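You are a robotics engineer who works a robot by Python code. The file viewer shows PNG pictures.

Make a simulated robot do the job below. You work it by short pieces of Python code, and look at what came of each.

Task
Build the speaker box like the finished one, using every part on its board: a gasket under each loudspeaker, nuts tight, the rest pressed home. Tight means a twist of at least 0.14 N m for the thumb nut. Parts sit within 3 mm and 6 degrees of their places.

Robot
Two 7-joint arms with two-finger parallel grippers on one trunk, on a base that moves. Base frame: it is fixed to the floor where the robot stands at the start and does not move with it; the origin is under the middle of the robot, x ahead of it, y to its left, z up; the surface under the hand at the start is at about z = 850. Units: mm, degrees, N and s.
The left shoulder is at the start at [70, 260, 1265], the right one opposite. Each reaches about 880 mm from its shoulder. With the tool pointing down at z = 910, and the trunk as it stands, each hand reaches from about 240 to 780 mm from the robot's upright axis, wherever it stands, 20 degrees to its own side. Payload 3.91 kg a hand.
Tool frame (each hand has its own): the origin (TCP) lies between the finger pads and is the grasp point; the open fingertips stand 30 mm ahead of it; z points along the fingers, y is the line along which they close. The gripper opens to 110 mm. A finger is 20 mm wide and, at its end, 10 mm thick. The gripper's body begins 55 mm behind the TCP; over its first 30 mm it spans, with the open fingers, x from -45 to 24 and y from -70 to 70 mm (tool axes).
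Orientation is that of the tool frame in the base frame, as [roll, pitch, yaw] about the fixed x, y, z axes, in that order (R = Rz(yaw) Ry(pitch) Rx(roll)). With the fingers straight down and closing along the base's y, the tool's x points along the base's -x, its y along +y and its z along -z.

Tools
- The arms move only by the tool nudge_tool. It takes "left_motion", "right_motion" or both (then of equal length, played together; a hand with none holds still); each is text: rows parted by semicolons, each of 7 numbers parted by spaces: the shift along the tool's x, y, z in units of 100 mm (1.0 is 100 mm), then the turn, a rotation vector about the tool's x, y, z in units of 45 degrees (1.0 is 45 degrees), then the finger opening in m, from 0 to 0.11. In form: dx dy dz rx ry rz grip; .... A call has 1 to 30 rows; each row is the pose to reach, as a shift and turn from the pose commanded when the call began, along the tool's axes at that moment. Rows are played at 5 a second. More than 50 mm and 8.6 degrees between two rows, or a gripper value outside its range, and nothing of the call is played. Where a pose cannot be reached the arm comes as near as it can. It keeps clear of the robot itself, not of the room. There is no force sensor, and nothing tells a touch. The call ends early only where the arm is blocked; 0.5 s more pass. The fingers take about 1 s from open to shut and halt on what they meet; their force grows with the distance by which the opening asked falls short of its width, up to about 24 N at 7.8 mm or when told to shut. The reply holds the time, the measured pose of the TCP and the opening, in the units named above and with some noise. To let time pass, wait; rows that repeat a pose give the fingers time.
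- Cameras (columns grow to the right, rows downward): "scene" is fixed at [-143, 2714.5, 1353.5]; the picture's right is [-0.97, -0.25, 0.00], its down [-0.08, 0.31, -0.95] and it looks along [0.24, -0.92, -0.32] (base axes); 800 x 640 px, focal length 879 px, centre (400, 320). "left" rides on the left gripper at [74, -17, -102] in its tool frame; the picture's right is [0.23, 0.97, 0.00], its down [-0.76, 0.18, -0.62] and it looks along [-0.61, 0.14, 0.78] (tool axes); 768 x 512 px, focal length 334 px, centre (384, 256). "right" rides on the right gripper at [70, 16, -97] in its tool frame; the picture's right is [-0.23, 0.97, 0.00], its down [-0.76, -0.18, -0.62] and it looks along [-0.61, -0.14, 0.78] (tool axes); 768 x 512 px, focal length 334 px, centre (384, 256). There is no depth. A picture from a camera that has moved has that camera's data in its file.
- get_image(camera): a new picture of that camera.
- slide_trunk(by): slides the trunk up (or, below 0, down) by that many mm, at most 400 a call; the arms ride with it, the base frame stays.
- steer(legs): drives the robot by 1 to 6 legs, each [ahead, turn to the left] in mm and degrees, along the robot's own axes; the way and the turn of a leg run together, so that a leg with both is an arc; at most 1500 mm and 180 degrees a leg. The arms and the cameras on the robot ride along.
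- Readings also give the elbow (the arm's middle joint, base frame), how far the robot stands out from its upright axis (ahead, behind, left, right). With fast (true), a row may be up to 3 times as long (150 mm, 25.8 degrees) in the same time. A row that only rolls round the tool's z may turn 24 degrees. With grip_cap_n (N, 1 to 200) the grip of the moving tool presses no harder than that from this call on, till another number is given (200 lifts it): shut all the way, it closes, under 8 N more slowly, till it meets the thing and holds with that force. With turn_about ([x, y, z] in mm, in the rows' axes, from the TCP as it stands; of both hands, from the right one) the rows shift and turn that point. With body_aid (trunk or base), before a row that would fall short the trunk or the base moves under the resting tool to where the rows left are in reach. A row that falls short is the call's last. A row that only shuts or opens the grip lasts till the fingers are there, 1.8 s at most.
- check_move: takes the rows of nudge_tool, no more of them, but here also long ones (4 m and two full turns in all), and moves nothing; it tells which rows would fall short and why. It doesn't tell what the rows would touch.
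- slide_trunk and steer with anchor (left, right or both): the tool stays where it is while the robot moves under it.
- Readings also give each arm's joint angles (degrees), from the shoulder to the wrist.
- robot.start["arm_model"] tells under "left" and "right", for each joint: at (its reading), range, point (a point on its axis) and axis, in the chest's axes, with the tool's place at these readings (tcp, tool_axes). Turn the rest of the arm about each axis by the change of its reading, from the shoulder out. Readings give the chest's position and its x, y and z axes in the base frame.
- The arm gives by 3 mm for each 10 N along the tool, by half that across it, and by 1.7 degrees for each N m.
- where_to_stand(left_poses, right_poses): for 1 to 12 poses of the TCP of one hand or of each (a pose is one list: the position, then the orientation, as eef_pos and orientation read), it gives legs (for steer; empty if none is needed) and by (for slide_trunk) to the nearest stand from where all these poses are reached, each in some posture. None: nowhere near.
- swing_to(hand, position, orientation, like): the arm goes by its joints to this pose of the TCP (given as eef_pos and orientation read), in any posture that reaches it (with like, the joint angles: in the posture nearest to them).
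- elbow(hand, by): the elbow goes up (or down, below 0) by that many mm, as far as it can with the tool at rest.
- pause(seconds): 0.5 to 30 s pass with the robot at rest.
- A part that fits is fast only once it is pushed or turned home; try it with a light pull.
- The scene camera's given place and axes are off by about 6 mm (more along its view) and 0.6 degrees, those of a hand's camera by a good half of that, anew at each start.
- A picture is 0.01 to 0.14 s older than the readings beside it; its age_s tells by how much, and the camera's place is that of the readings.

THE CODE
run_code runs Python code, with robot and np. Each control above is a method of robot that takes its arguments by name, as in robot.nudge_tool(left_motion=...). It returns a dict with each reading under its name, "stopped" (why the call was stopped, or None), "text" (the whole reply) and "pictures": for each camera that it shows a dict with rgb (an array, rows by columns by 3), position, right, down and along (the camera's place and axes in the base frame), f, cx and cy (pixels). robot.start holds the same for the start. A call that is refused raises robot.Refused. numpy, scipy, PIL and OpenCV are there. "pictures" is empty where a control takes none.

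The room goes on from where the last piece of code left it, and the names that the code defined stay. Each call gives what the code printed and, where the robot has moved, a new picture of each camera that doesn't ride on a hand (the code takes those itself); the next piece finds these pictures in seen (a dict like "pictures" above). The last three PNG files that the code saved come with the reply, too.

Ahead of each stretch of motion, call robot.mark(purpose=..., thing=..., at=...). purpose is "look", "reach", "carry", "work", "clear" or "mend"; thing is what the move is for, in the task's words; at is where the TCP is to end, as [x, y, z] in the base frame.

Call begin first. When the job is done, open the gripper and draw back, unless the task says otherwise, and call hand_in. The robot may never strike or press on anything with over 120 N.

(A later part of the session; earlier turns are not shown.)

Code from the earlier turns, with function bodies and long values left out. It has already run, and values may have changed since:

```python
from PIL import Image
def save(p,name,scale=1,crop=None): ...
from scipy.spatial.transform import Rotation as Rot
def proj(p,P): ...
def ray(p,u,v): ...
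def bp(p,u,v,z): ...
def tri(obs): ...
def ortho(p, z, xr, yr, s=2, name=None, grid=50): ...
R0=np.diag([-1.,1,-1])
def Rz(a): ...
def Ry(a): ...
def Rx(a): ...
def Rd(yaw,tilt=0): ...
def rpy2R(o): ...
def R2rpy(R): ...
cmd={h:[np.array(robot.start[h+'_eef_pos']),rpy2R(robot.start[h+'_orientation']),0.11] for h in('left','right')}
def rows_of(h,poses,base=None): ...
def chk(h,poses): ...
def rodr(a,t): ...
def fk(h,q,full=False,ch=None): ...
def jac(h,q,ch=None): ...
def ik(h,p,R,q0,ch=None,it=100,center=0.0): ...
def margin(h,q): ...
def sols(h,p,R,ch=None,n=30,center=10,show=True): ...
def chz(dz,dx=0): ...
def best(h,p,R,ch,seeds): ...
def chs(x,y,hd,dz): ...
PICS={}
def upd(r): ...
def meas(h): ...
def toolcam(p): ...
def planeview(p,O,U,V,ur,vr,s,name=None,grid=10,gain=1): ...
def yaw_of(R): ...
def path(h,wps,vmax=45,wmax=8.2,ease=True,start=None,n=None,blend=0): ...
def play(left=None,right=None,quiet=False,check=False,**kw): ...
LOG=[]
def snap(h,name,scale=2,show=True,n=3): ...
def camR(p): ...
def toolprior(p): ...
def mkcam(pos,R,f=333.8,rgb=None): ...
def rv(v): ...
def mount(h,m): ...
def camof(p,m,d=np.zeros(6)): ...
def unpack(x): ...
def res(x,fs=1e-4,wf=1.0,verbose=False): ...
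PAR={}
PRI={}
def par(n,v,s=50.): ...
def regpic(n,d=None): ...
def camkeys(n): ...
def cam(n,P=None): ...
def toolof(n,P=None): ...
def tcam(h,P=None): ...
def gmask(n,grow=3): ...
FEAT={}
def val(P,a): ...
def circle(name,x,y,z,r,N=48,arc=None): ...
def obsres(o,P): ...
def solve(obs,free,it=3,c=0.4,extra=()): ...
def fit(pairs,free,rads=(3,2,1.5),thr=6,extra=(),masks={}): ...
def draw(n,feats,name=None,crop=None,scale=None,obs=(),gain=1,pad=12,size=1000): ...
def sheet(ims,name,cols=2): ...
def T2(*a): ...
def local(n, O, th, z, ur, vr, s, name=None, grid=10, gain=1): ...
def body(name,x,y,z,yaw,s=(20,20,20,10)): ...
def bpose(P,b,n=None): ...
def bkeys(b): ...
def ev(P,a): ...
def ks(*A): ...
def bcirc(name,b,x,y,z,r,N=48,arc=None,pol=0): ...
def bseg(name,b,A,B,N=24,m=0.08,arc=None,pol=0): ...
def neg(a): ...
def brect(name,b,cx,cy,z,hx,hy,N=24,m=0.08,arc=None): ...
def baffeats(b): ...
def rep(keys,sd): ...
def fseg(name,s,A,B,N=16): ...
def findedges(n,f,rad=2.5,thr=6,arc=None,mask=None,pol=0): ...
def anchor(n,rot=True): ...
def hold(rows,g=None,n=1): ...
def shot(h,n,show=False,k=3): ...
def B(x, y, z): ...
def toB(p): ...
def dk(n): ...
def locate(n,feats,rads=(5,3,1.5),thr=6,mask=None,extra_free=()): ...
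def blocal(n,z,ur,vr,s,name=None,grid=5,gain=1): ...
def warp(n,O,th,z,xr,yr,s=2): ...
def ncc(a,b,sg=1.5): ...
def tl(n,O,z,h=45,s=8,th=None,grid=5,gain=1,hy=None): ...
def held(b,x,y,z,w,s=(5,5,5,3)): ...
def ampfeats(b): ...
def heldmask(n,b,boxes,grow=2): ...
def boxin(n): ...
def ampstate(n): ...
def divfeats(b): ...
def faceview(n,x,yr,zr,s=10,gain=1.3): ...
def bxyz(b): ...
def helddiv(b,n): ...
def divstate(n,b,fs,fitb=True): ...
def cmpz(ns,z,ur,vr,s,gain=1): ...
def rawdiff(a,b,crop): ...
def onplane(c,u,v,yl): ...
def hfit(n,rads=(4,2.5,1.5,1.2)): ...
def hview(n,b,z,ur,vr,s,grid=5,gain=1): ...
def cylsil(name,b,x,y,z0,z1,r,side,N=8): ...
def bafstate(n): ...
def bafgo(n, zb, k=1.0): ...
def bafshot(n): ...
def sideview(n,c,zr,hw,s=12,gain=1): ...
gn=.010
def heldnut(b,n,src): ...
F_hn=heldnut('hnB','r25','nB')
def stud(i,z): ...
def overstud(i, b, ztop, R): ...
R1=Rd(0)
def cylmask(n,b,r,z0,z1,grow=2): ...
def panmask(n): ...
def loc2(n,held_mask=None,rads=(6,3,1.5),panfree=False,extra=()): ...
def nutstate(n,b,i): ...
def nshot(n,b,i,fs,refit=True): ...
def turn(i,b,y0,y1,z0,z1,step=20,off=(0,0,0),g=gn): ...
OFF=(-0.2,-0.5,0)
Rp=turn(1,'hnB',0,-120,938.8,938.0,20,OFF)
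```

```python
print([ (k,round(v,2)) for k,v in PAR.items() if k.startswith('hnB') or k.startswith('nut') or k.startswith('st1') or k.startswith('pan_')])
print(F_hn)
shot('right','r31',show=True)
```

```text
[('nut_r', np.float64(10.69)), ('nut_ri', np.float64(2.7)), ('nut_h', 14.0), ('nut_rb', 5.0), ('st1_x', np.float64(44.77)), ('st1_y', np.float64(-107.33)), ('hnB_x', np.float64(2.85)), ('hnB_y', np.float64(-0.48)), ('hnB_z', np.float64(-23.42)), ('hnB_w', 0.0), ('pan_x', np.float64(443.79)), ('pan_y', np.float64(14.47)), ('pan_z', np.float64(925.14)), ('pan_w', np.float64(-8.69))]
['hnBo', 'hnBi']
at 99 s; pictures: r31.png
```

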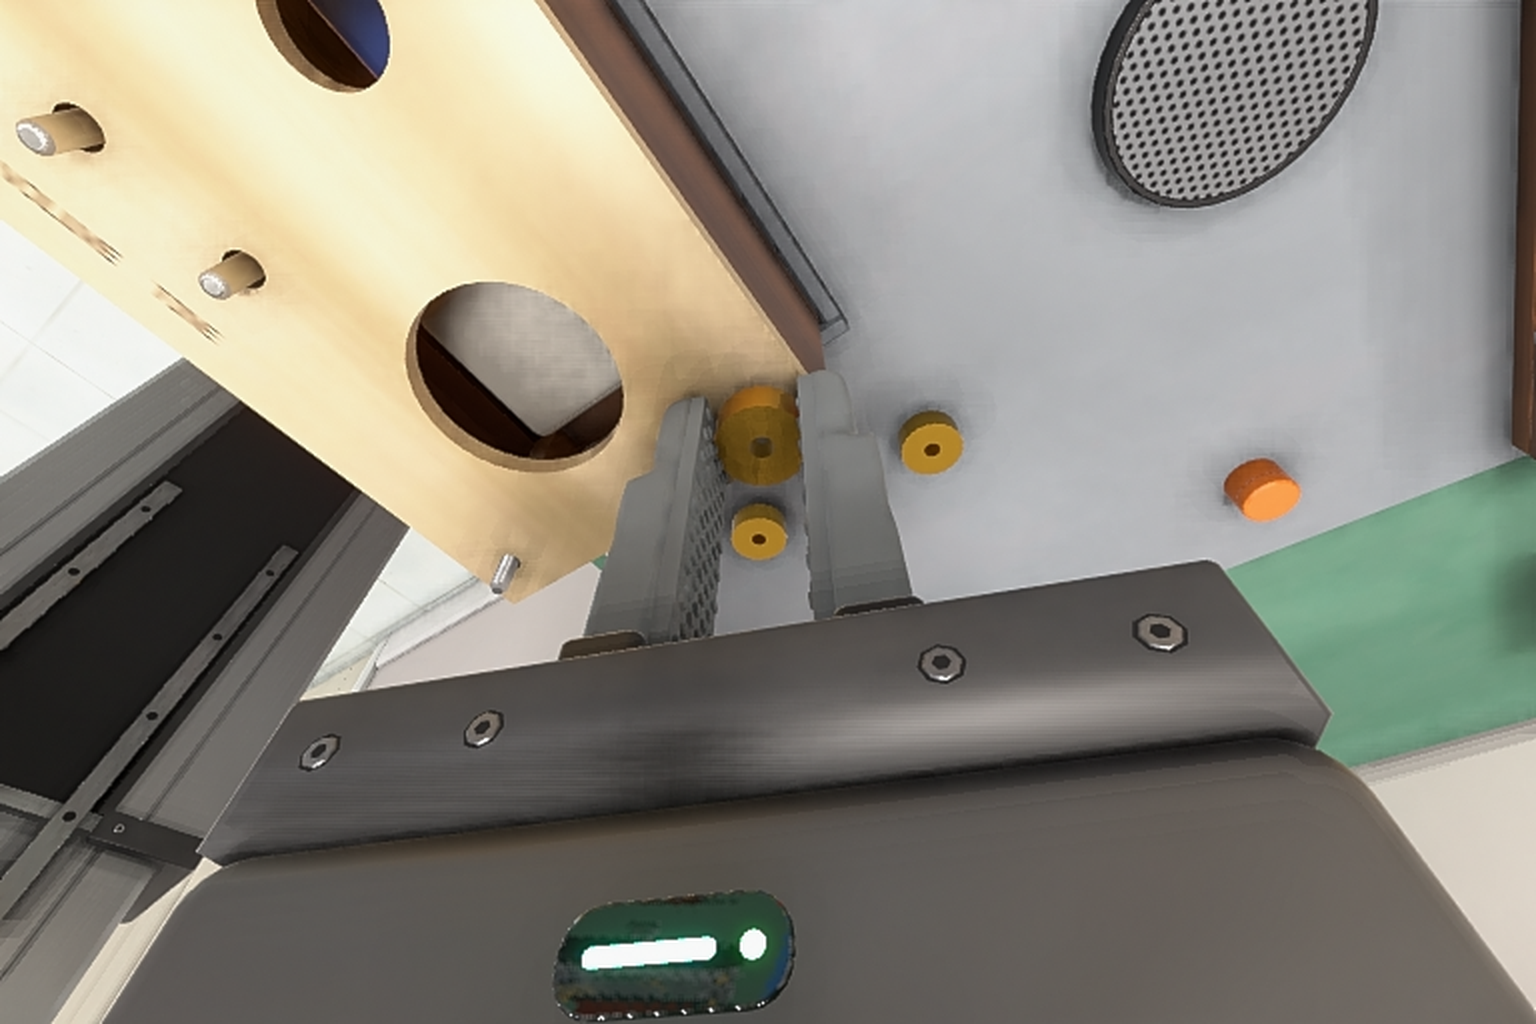

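```python
loc2('r31',cylmask('r31','hnB',12,-12,0))
def nutz(n,i,z0=939.,tag='sn',free_xy=0.15,show=None,rads=(3,1.5,1.2)):
    b=tag; s=stud(i,z0); body(b,s[0],s[1],z0,0,s=(free_xy,free_xy,5,1))
    for k,v,ss in zip('xyz',s,(free_xy,free_xy,5)): PAR[b+'_'+k]=v; PRI[b+'_'+k]=(v,ss)
    fs=[bcirc(b+'o',b,0,0,0,'nut_r',32,'far'),bcirc(b+'i',b,0,0,0,'nut_ri',16)]
    for f in fs: FEAT[f]['nomask']=True
    o4,sd=fit([(n,f) for f in fs],[b+'_x',b+'_y',b+'_z'],rads=rads,thr=3)
    p,R=toolof(n); v=(R@R0).T@(bxyz(b)-p)
    print(n,'nut above panel %.2f'%(PAR[b+'_z']-PAR['pan_z']),'off',np.round(bxyz(b)[:2]-s[:2],2),'in hand',np.round(v,2),'hand z %.2f'%p[2],'res %.2f'%np.median(np.abs(np.concatenate([o['r'] for o in o4]))))
    return draw(n,fs,obs=o4,gain=1.8,pad=16,size=500)
ims=[nutz(n,1,940) for n in ['r27','r28','r29','r30','r31']]
sheet(ims,'a.png',3)
print(LOG[-6:])
```

```text
r31 d [-0.05 -0.46  0.42  0.04 -0.07  0.42] res 0.16 | box-local [  45.07 -105.28  962.34] yaw -119.67 tilt [-0.05 -0.37] | vs cmd [0.06 1.68 0.84]
r27 nut above panel 13.90 off [-0.01 -0.05] in hand [  0.94  -0.68 -29.22] hand z 968.26 res 0.49
r28 nut above panel 17.27 off [0.07 0.32] in hand [  0.81  -0.59 -23.3 ] hand z 965.69 res 0.46
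r29 nut above panel 15.81 off [0.06 0.29] in hand [  0.69  -0.26 -22.94] hand z 963.89 res 0.14
r30 nut above panel 15.32 off [-0.16  0.14] in hand [  1.84   0.2  -21.89] hand z 962.34 res 0.32
r31 nut above panel 15.32 off [-0.16  0.14] in hand [  1.84   0.2  -21.89] hand z 962.34 res 0.29
[('right', 92.7, array([ 472.84743611, -243.08026642,  892.81656144]), array([ 472.9, -241.9,  892.3]), array([-0.07089582,  0.21207017,  0.10017441]), 20.6), ('right', 95.2, array([470.96808883, -97.93858154, 974.7014862 ]), array([471.3, -98. , 974.3]), array([-0.09999997, -0.00008727,  0.09999997]), 20.6), ('right', 96.1, array([470.99413722, -97.99647489, 967.72124521]), array([471.2, -97.4, 968.4]), array([-0.49999886, -0.2999981 , -0.001309  ]), 20.6), ('right', 96.8, array([471.03450359, -98.00285019, 965.13908887]), array([470.9, -97.6, 964.8]), array([-0.59999939, -0.19999817, -0.0010472 ]), 20.6), ('right', 97.2, array([470.90912525, -98.3834678 , 962.35509614]), array([471.4, -96. , 963.4]), array([-0.49999886, -0.2999981 , -0.001309  ]), 20.5), ('right', 98.9, array([472.52913665, -97.93859873, 961.5033817 ]), array([472.6, -96.6, 961.1]), array([-0.39631081,  0.11374366, -0.0996505 ]), 19.9)]
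at 99 s; pictures: a.png
```

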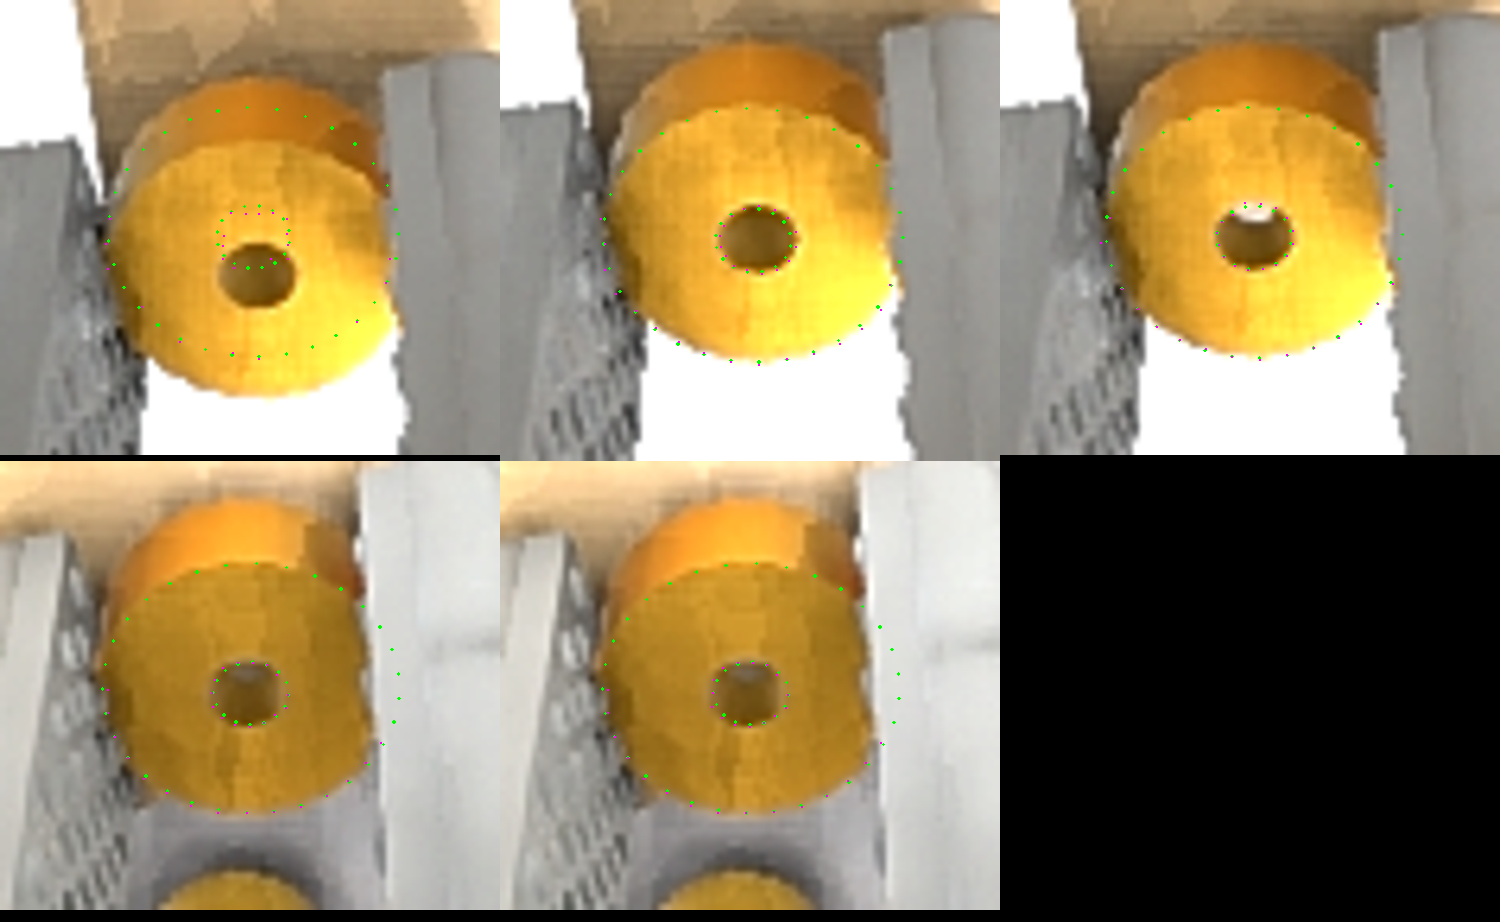

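```python
PAR['hnB_x']=1.3; PAR['hnB_y']=0.; PAR['hnB_z']=-21.9
OFF=np.array([-0.2,-1.0,0])
rows=turn(1,'hnB',-120,-325,939.6,938.9,step=21,off=OFF)
play(right=rows,check=True)
robot.mark(purpose='work',thing='thumb nut (rear right)',at=rows[-1][0].tolist())
r=play(right=rows,grip_cap_n=16)
shot('right','r32',show=True); loc2('r32',cylmask('r32','hnB',12,-12,0))
nutz('r32',1,939.7).save('a.png')
```

```text
check: right hand would fall short: row 9, 10 (row 9: joint 3, 7 at its end (1 is at the shoulder); short by 2.0 mm and 37.0 degrees; another posture of the arm reaches the last pose; with body_aid the robot looks for a place from which the rows are in reach)
right t 101.3 pos [470.6 -98.1 961.2] err [-0.1  1.9  0.4] rot err [-0.2   0.11  0.  ] yaw 35.0 grip 19.9 q [96.0, 12.0, -109.0, 125.1, -72.2, -5.1, 166.4]
r32 d [-0.87  0.95  0.48 -0.21 -0.04  0.37] res 0.31 | box-local [  43.29 -107.29  961.51] yaw 35.33 tilt [ 0.02 -0.35] | vs cmd [-0.2   2.01  0.71]
r32 nut above panel 15.32 off [-0.13  0.38] in hand [  1.23  -0.56 -21.05] hand z 961.51 res 0.47
at 101 s; pictures: scene, r32.png, a.png
```

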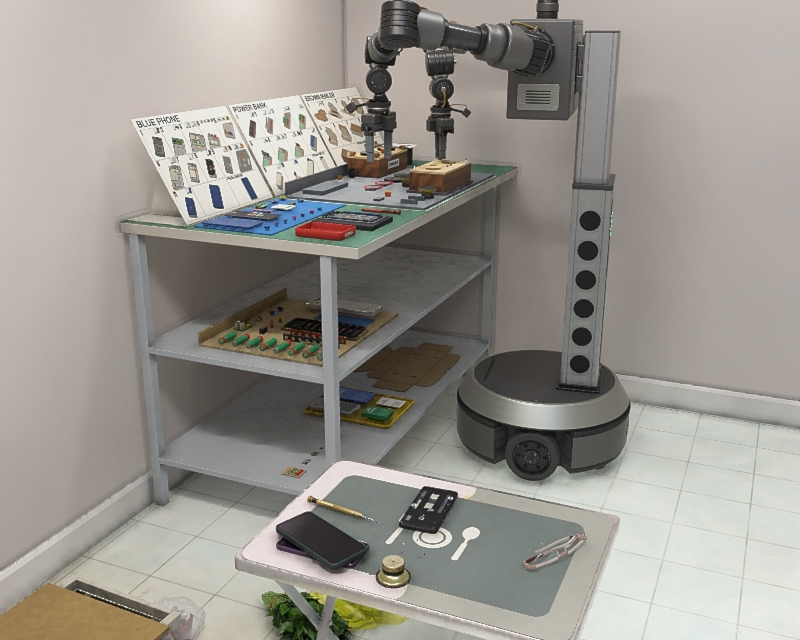

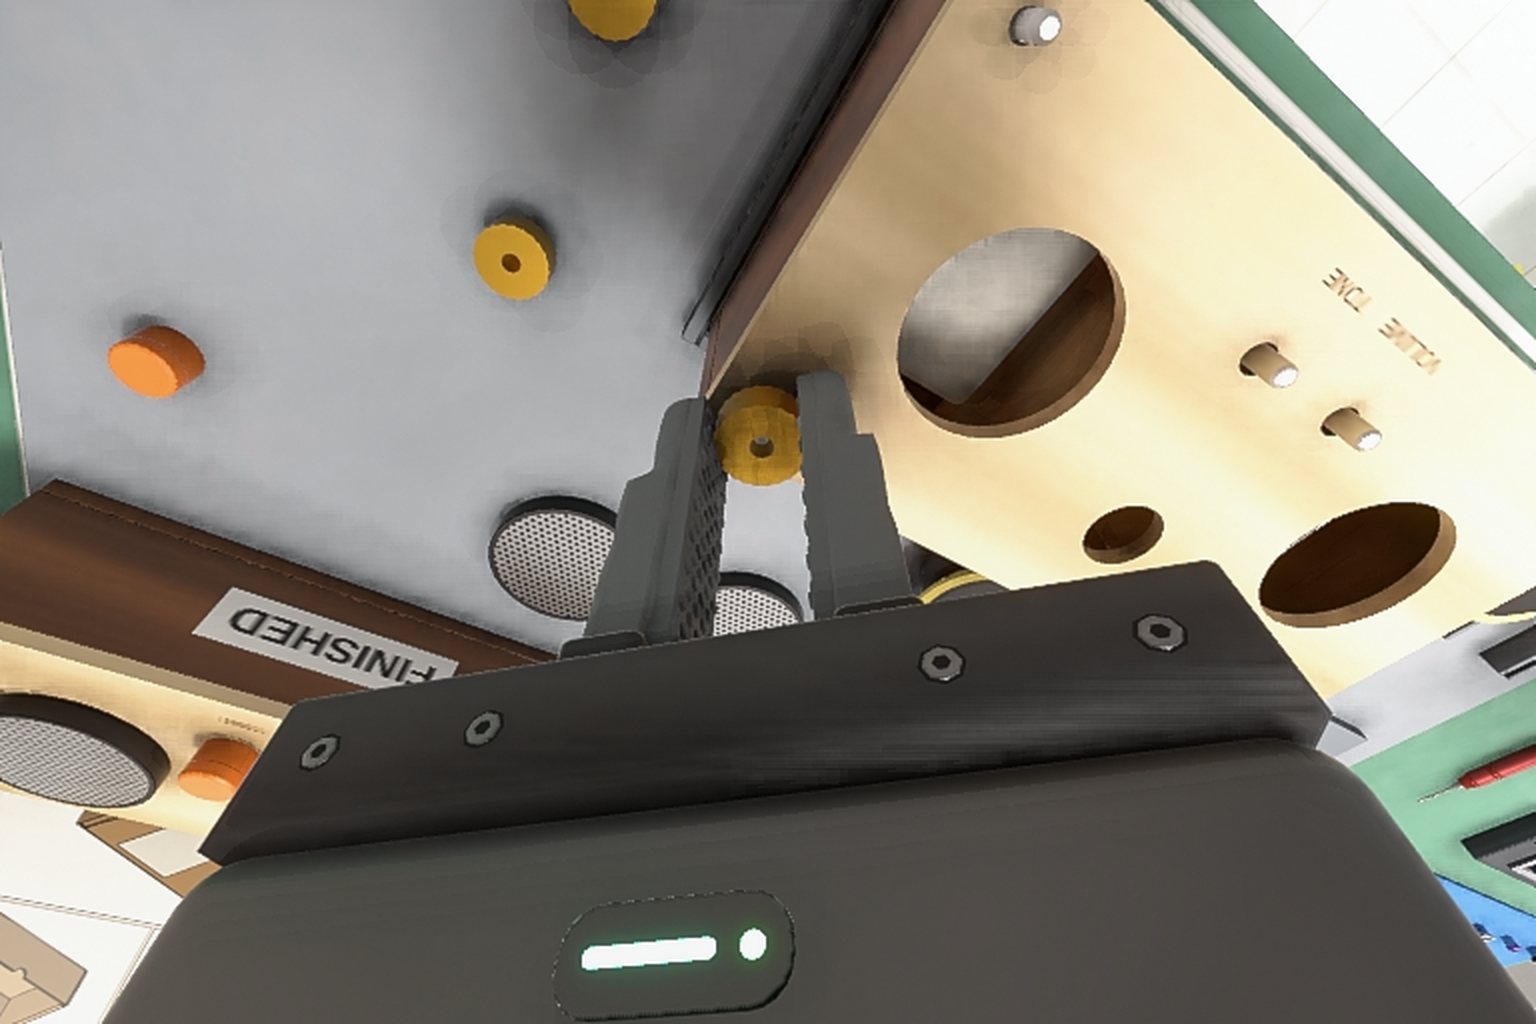

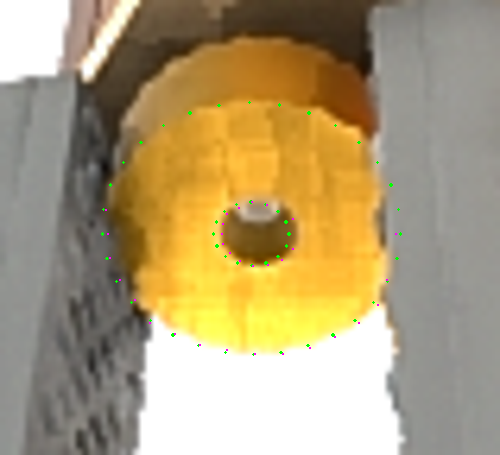

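```python
ims=[]
for n in ['r28','r29','r31','r32']:
    im=Image.fromarray(np.clip(PICS[n]['rgb']*1.5,0,255).astype(np.uint8)).crop((370,212,392,234)).resize((440,440),Image.BICUBIC); ims.append(im)
sheet(ims,'a.png',4)
for n in ['r28','r29','r31','r32']:
    print(n); print(PICS[n]['rgb'][214:232,379:383,2].mean(1).round(0)); print(PICS[n]['rgb'][214:232,379:383,0].mean(1).round(0))
```

```text
r28
[56. 10.  0. 10. 13. 13. 14. 14. 12.  8.  0. 26. 54. 41. 42. 43. 41. 38.]
[163.  89.  60.  63.  64.  65.  65.  66.  66.  65.  68. 123. 172. 170. 174. 175. 172. 166.]
r29
[ 57.  94. 111. 110.  27.  14.  12.  11.  11.   6.   0.  19.  51.  38.  41.  42.  40.  36.]
[147. 148. 139. 132.  57.  55.  59.  59.  59.  59.  60. 109. 164. 164. 170. 171. 168. 162.]
r31
[25. 26. 25. 35. 41. 31. 40. 30. 17. 13. 12. 11. 10.  7.  6. 35. 25. 22.]
[115. 115. 113. 114. 100.  67.  66.  63.  60.  62.  63.  62.  62.  62.  71. 113. 109. 108.]
r32
[29. 30. 35. 39. 56. 62. 70. 74. 27. 14. 13. 11.  9.  0.  7. 58. 43. 34.]
[138. 139. 141. 132. 122.  98.  92.  98.  62.  59.  62.  60.  60.  60.  85. 165. 165. 159.]
at 101 s; pictures: a.png
```

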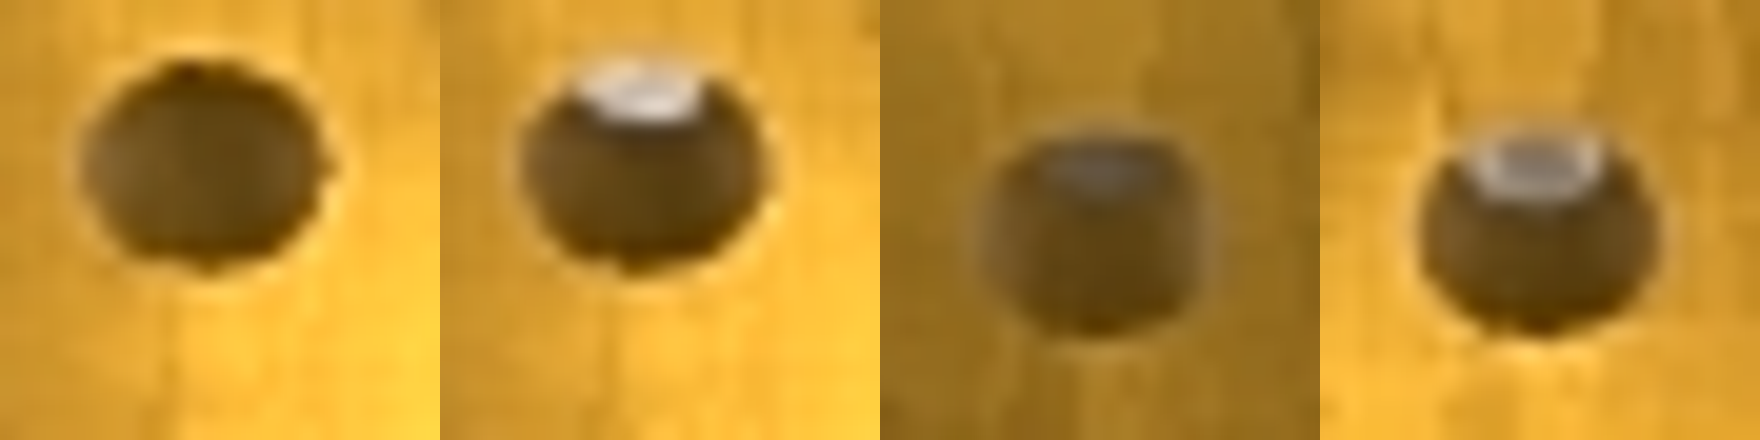

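```python
def tipdepth(n,show=True):
    return Image.fromarray(np.clip(PICS[n]['rgb']*1.5,0,255).astype(np.uint8)).crop((366,204,396,238)).resize((450,510),Image.BICUBIC)
def roll(p,y0,y1,g,step=23.5,p0=None,z1=None):
    N=int(np.ceil(abs(y1-y0)/step-1e-6)); p=np.array(p,float); p0=p if p0 is None else np.array(p0,float)
    return [(p0+(p-p0)*k/N,Rd(y0+(y1-y0)*k/N),g) for k in range(1,N+1)]
p0=cmd['right'][0].copy()
pc=stud(1,939.6+23.0)+np.array([0,-0.5,0])
rows=[(p0,Rd(-325),0.029)]+roll(pc,-325,5,0.029,step=22,p0=p0)
r=play(right=rows,check=True)
print(pc,p0)
```

```text
check: right hand would fall short: row 10, 11, 12, 13, 14, 15, 16 (row 10: joint 5, 7 at its end (1 is at the shoulder); short by 2.0 mm and 155.0 degrees; another posture of the arm reaches the last pose; with body_aid the robot looks for a place from which the rows are in reach)
[471.99147094 -98.74429536 962.6       ] [470.72657329 -99.98994472 960.8       ]
at 101 s; pictures: scene
```

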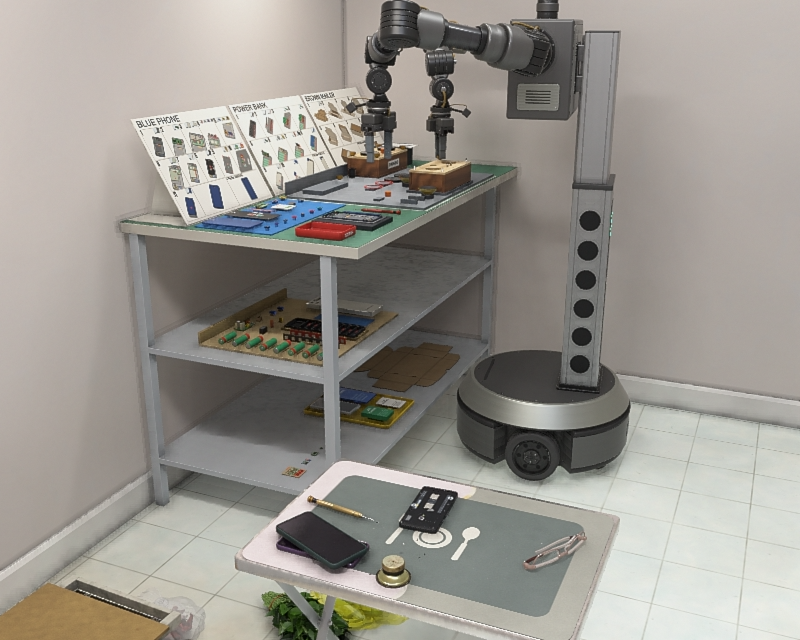

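```python
print(rows_of('right',rows))
```

```text
0.00000 0.00000 0.00000 0.00000 0.00000 0.00000 0.02900; -0.00117 0.00020 -0.00120 0.00000 0.00000 -0.48889 0.02900; -0.00233 0.00039 -0.00240 0.00000 0.00000 -0.97778 0.02900; -0.00350 0.00059 -0.00360 0.00000 0.00000 -1.46667 0.02900; -0.00467 0.00079 -0.00480 0.00000 0.00000 -1.95556 0.02900; -0.00584 0.00098 -0.00600 -0.00000 -0.00000 -2.44444 0.02900; -0.00700 0.00118 -0.00720 -0.00000 -0.00000 -2.93333 0.02900; -0.00817 0.00138 -0.00840 -0.00000 -0.00000 -3.42222 0.02900; -0.00934 0.00157 -0.00960 -0.00000 -0.00000 -3.91111 0.02900; -0.01050 0.00177 -0.01080 0.00000 0.00000 3.60000 0.02900; -0.01167 0.00197 -0.01200 0.00000 0.00000 3.11111 0.02900; -0.01284 0.00216 -0.01320 0.00000 0.00000 2.62222 0.02900; -0.01400 0.00236 -0.01440 0.00000 0.00000 2.13333 0.02900; -0.01517 0.00256 -0.01560 0.00000 0.00000 1.64444 0.02900; -0.01634 0.00275 -0.01680 0.00000 0.00000 1.15556 0.02900; -0.01751 0.00295 -0.01800 0.00000 0.00000 0.66667 0.02900
at 101 s; pictures: none, as the robot has not moved
```

```python
def rows_of(h,poses,base=None):
    p0,Rc,_=base or cmd[h]
    out=[]; prev=np.zeros(3)
    for p,R,g in poses:
        d=Rc.T@(np.asarray(p,float)-p0)/100
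        r=np.degrees(Rot.from_matrix(Rc.T@R).as_rotvec()); a=np.linalg.norm(r)
        if a>1e-6:
            c=[r/a*(a+360*k) for k in(-1,0,1)]; r=min(c,key=lambda v:np.linalg.norm(v-prev))
        prev=r
        out.append(' '.join('%.5f'%v for v in [*d,*(r/45),g]))
    return '; '.join(out)
print(rows_of('right',rows)[-200:])
r=play(right=rows,check=True)
```

```text
.86667 0.02900; -0.01517 0.00256 -0.01560 -0.00000 -0.00000 -6.35556 0.02900; -0.01634 0.00275 -0.01680 -0.00000 -0.00000 -6.84444 0.02900; -0.01751 0.00295 -0.01800 -0.00000 -0.00000 -7.33333 0.02900
check: every row is in reach
at 101 s; pictures: scene
```

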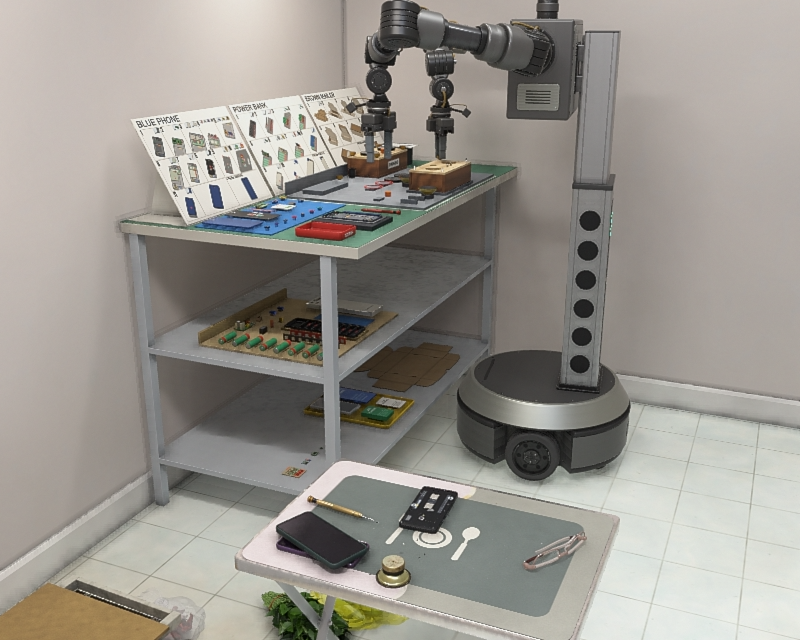

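```python
pc=stud(1,962.0)+np.array([0,-0.5,0])
rows=[(p0,Rd(-325),0.029)]+roll(pc,-325,5,0.029,step=22,p0=p0)
robot.mark(purpose='work',thing='thumb nut (rear right)',at=pc.tolist())
r=play(right=rows)
shot('right','r33',show=True); loc2('r33',cylmask('r33','hnB',13,-14,1))
sheet([nutz('r33',1,939.7),tipdepth('r33')],'a.png')
```

```text
right t 105.5 pos [471.4 -98.4 961.3] err [-0.6  0.3 -0.7] rot err [ 0.02 -0.2   0.3 ] yaw 5.3 grip 28.9 q [102.8, 9.1, -118.0, 125.6, -61.8, -4.2, -163.0]
r33 d [-0.    0.24 -0.06 -0.01  0.1  -0.11] res 0.13 | box-local [  44.22 -107.47  961.53] yaw 5.19 tilt [ 0.08 -0.06] | vs cmd [-0.56  0.44 -0.47]
r33 nut above panel 15.10 off [0.   0.33] in hand [  0.57   0.36 -21.3 ] hand z 961.53 res 0.19
at 106 s; pictures: scene, r33.png, a.png
```

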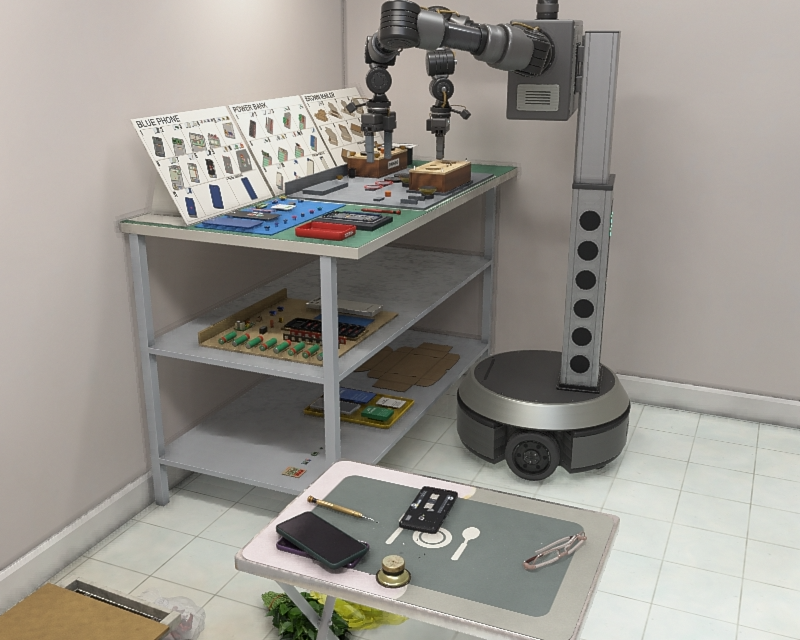

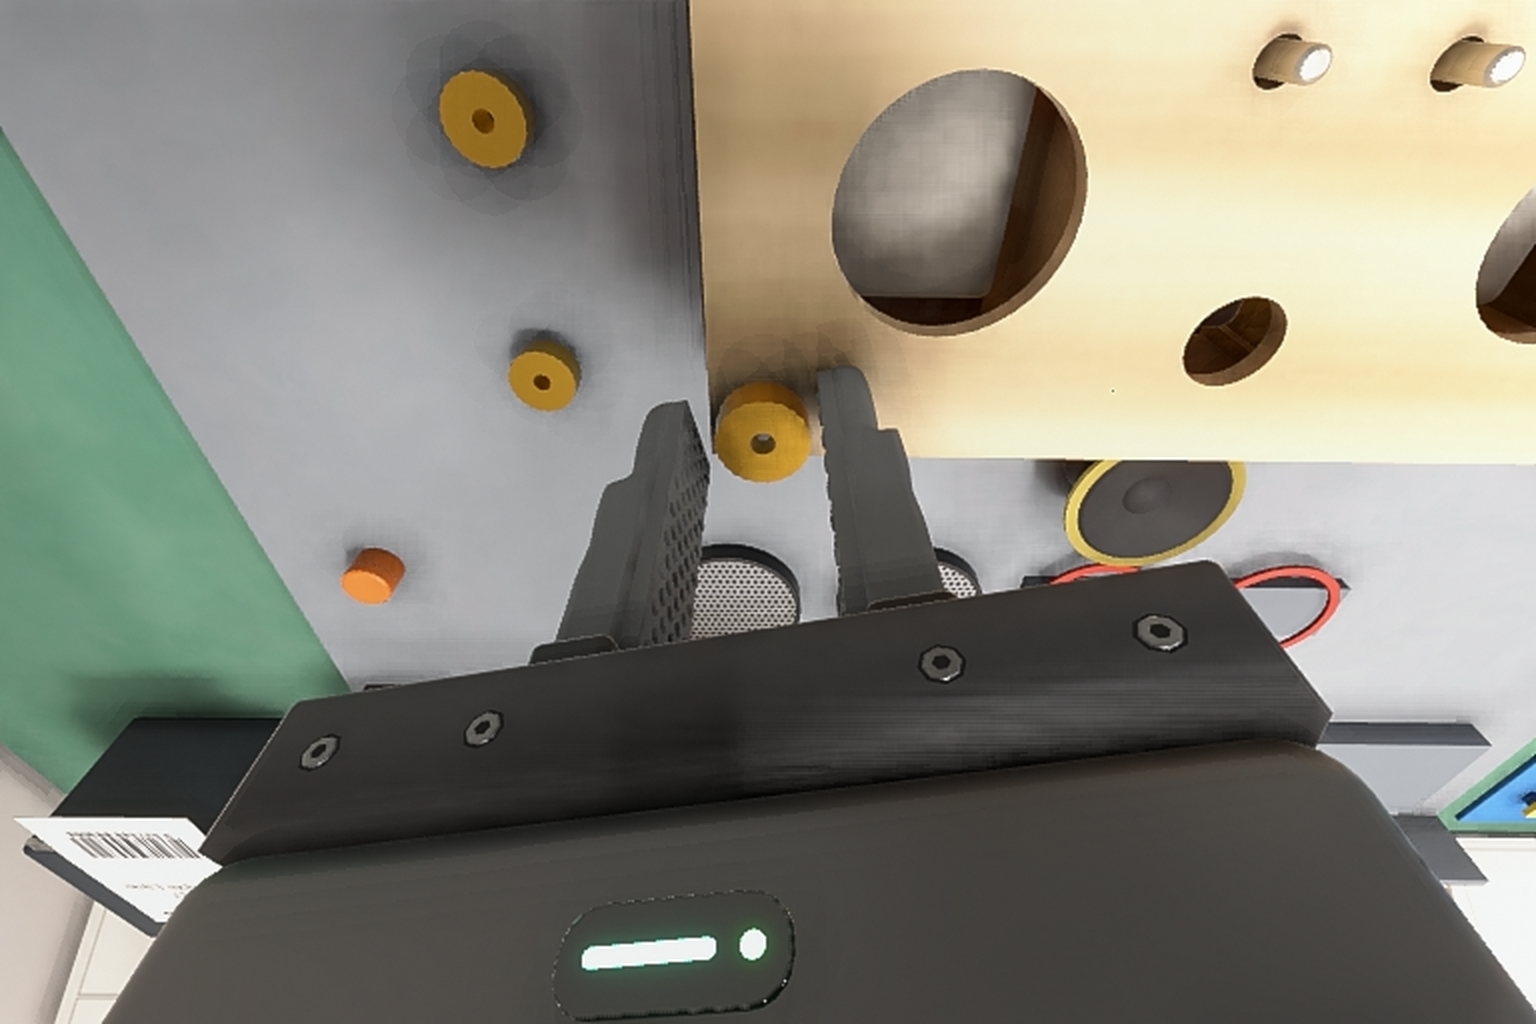

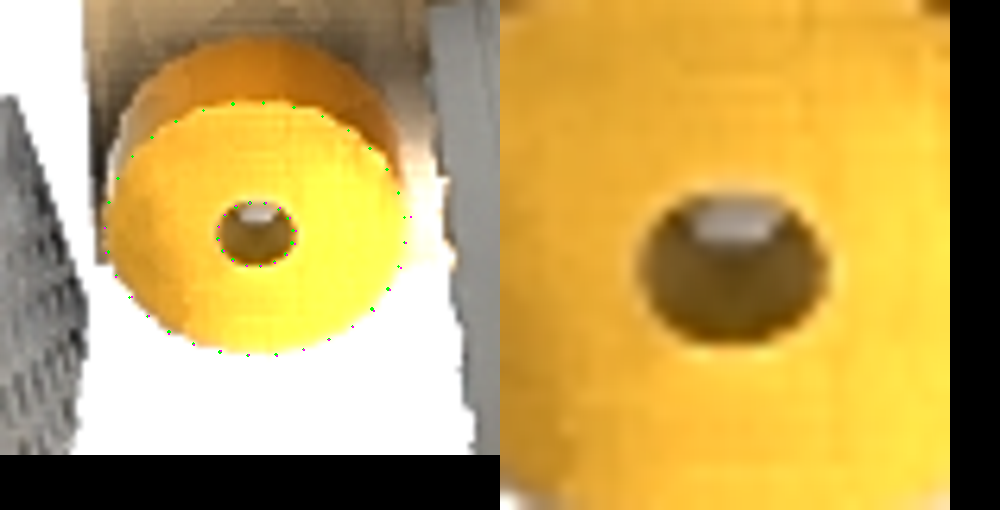

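```python
NN=[33]
def nxt(h='right'):
    NN[0]+=1; return 'r%d'%NN[0]
def smask(n,i):
    body('sn',*stud(i,941),0); 
    for k,v in zip('xyz',stud(i,941)): PAR['sn_'+k]=v
    return cylmask(n,'sn',12.5,-15,1)
def look(i,z0,show=False):
    n=nxt(); shot('right',n,show=show); loc2(n,smask(n,i)); im=nutz(n,i,z0); 
    p,R=toolof(n); print('   twist lag %.2f'%((yaw_of(R)-yaw_of(cmd['right'][1])+180)%360-180)); return [im,tipdepth(n)]
def stroke(y0,y1,dz,cap=16,shift=(0,0,0)):
    p=cmd['right'][0]+np.array(shift); rows=[(p,Rd(y0),gn)]+roll(p+[0,0,-dz],y0,y1,gn,step=22.1,p0=p)
    return play(right=rows,grip_cap_n=cap)
def unwind(y0,y1,dz=0,g=0.029):
    p=cmd['right'][0].copy(); rows=[(p,Rd(y0),g)]+roll(p+[0,0,dz],y0,y1,g,step=22.1,p0=p)
    return play(right=rows)
robot.mark(purpose='work',thing='thumb nut (rear right)',at=cmd['right'][0].tolist())
r=stroke(5,-325,0.7)
A=look(1,939.5)
sheet(A,'a.png')
```

```text
right t 109.7 pos [471.6 -98.  961.1] err [-0.4  0.7 -0.2] rot err [-0.5   0.02 -0.2 ] yaw 34.8 grip 19.7 q [98.2, 10.7, -112.4, 124.8, -68.6, -4.8, 166.8]
r34 d [-0.61  0.46  0.89  0.02 -0.02 -0.05] res 0.21 | box-local [  44.22 -106.94  961.41] yaw 34.73 tilt [ 0.03 -0.48] | vs cmd [-0.49  0.96  0.11]
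r34 nut above panel 14.63 off [-0.09  0.28] in hand [  0.32  -0.21 -21.65] hand z 961.41 res 0.24
   twist lag -0.27
at 110 s; pictures: scene, a.png
```

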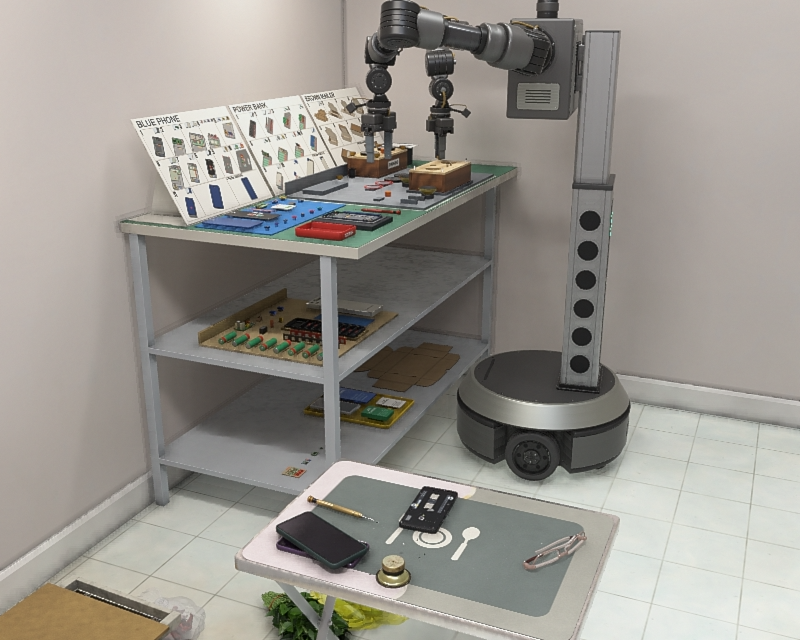

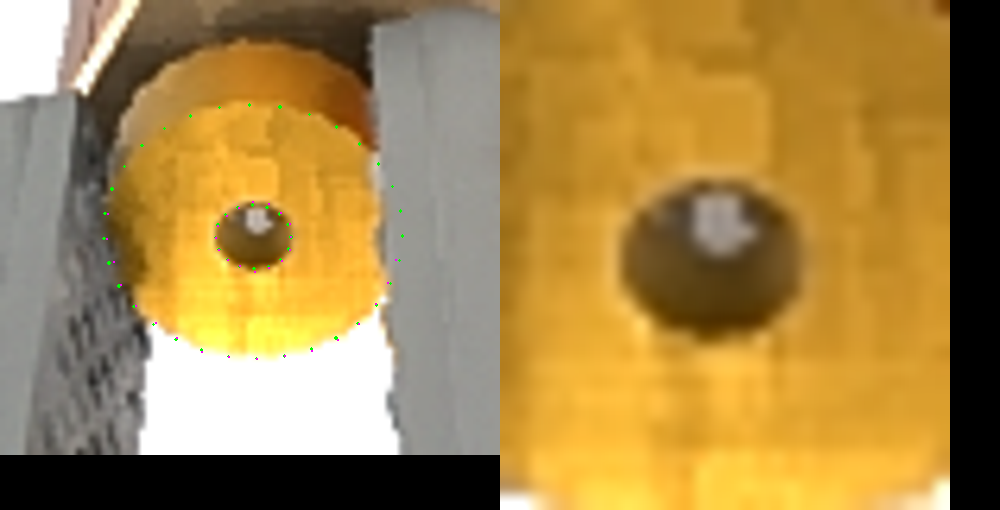

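```python
r=unwind(-325,5,dz=0.0)
A=look(1,939.3)
r=stroke(5,-325,0.7)
A+=look(1,938.8)
sheet(A,'a.png',4)
```

```text
right t 113.8 pos [470.  -98.3 961.2] err [-2.   0.4 -0.1] rot err [-0.17 -0.32  0.1 ] yaw 5.1 grip 29.0 q [105.2, 7.7, -121.8, 125.7, -57.5, -4.0, -162.5]
r35 d [-0.26 -0.09  0.56 -0.04  0.06 -0.07] res 0.13 | box-local [  43.74 -107.89  961.53] yaw 5.03 tilt [ 0.23 -0.19] | vs cmd [-1.1   0.1   0.23]
r35 nut above panel 14.46 off [0.01 0.3 ] in hand [  1.08   0.68 -21.93] hand z 961.53 res 0.16
   twist lag 0.03
right t 118.0 pos [472.2 -96.9 962.4] err [0.2 1.8 1.8] rot err [-0.5   0.02  0.1 ] yaw 35.1 grip 19.9 q [99.1, 10.7, -112.6, 125.1, -68.2, -4.2, 166.6]
r36 d [ 0.09  0.1  -0.66 -0.    0.03  0.06] res 0.26 | box-local [  44.64 -106.62  960.85] yaw 35.17 tilt [-0.04 -0.48] | vs cmd [-0.03  1.22  0.25]
r36 nut above panel 13.80 off [-0.1   0.24] in hand [ -0.22  -0.2  -21.91] hand z 960.85 res 0.12
   twist lag 0.17
at 118 s; pictures: scene, a.png
```

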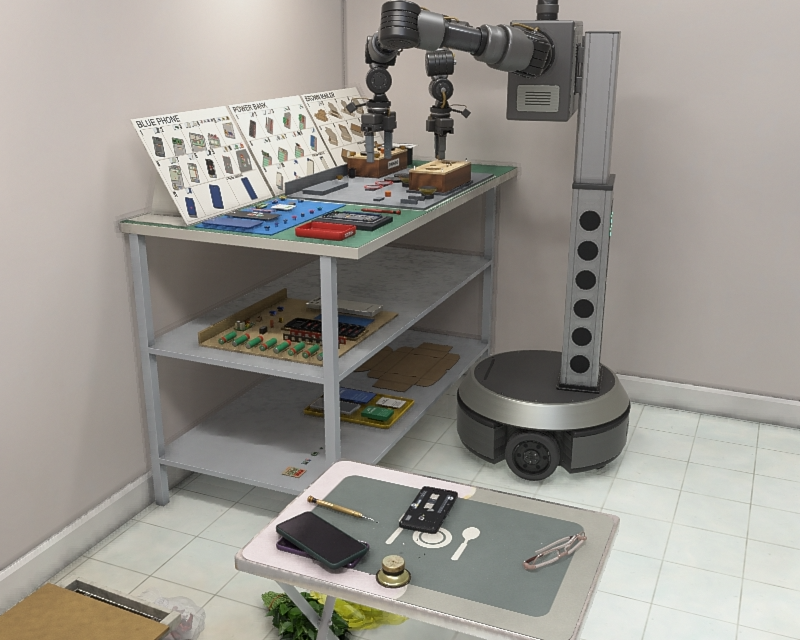

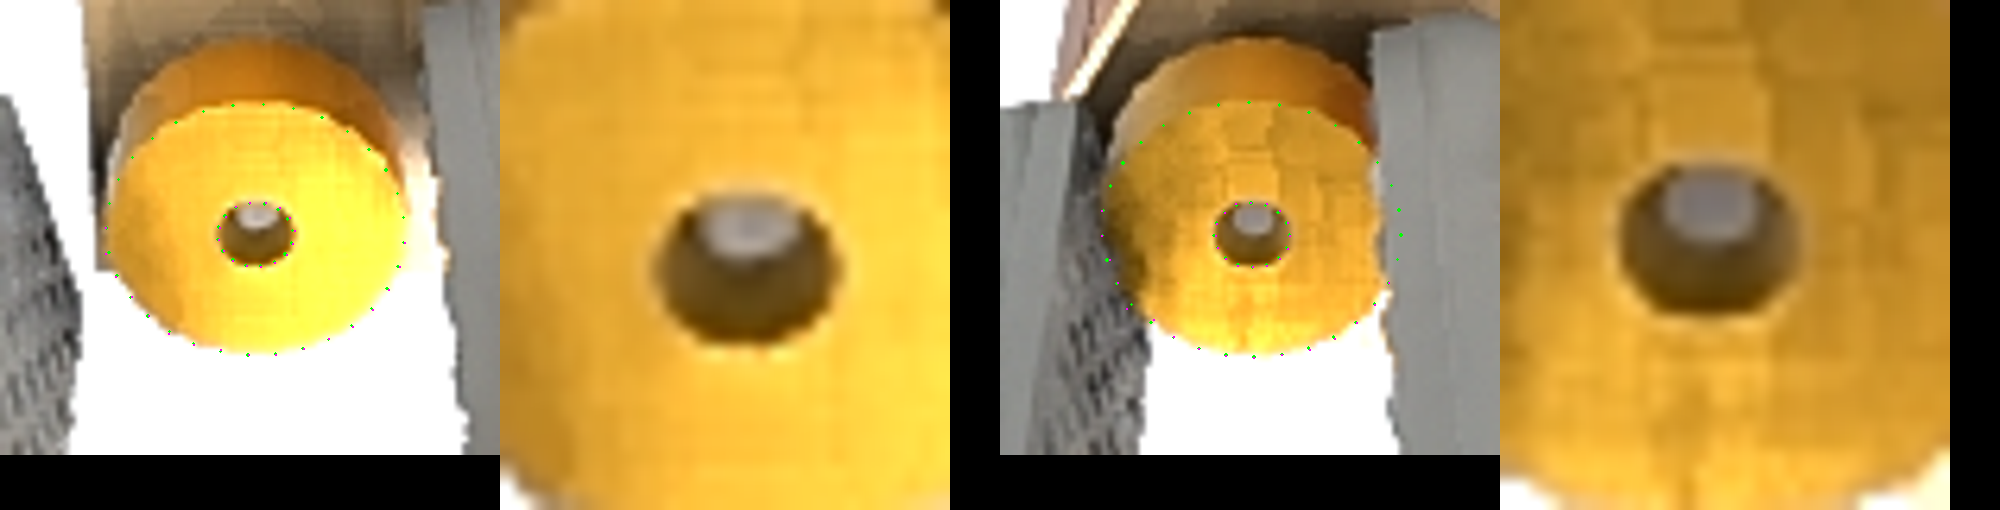

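```python
r=unwind(-325,5,dz=0.0)
A=look(1,938.8)
r=stroke(5,-325,0.6)
A+=look(1,938.2)
sheet(A,'a.png',4)
```

```text
right t 122.1 pos [471.1 -97.5 961. ] err [-0.9  1.2  0.4] rot err [-0.08 -0.21  0.4 ] yaw 5.4 grip 28.6 q [105.2, 7.5, -122.2, 125.8, -57.1, -4.4, -162.7]
r37 d [-0.9   0.37  0.65 -0.12  0.04 -0.12] res 0.23 | box-local [  43.38 -107.07  961.19] yaw 5.22 tilt [ 0.21 -0.2 ] | vs cmd [-1.34  0.96  0.59]
r37 nut above panel 13.76 off [-0.03  0.19] in hand [  1.21  -0.3  -22.29] hand z 961.19 res 0.15
   twist lag 0.22
right t 126.4 pos [471.7 -98.3 960.6] err [-0.3  0.4  0.6] rot err [-0.39 -0.15  0.  ] yaw 35.0 grip 19.8 q [98.2, 10.6, -112.5, 125.0, -68.8, -5.1, 166.9]
r38 d [-0.98  0.7  -0.27 -0.04 -0.02  0.18] res 0.21 | box-local [  43.67 -107.39  960.21] yaw 35.21 tilt [ 0.22 -0.53] | vs cmd [-1.1   0.61  0.21]
r38 nut above panel 13.25 off [-0.07  0.24] in hand [  0.97  -0.27 -21.82] hand z 960.21 res 0.22
   twist lag 0.21
at 126 s; pictures: scene, a.png
```

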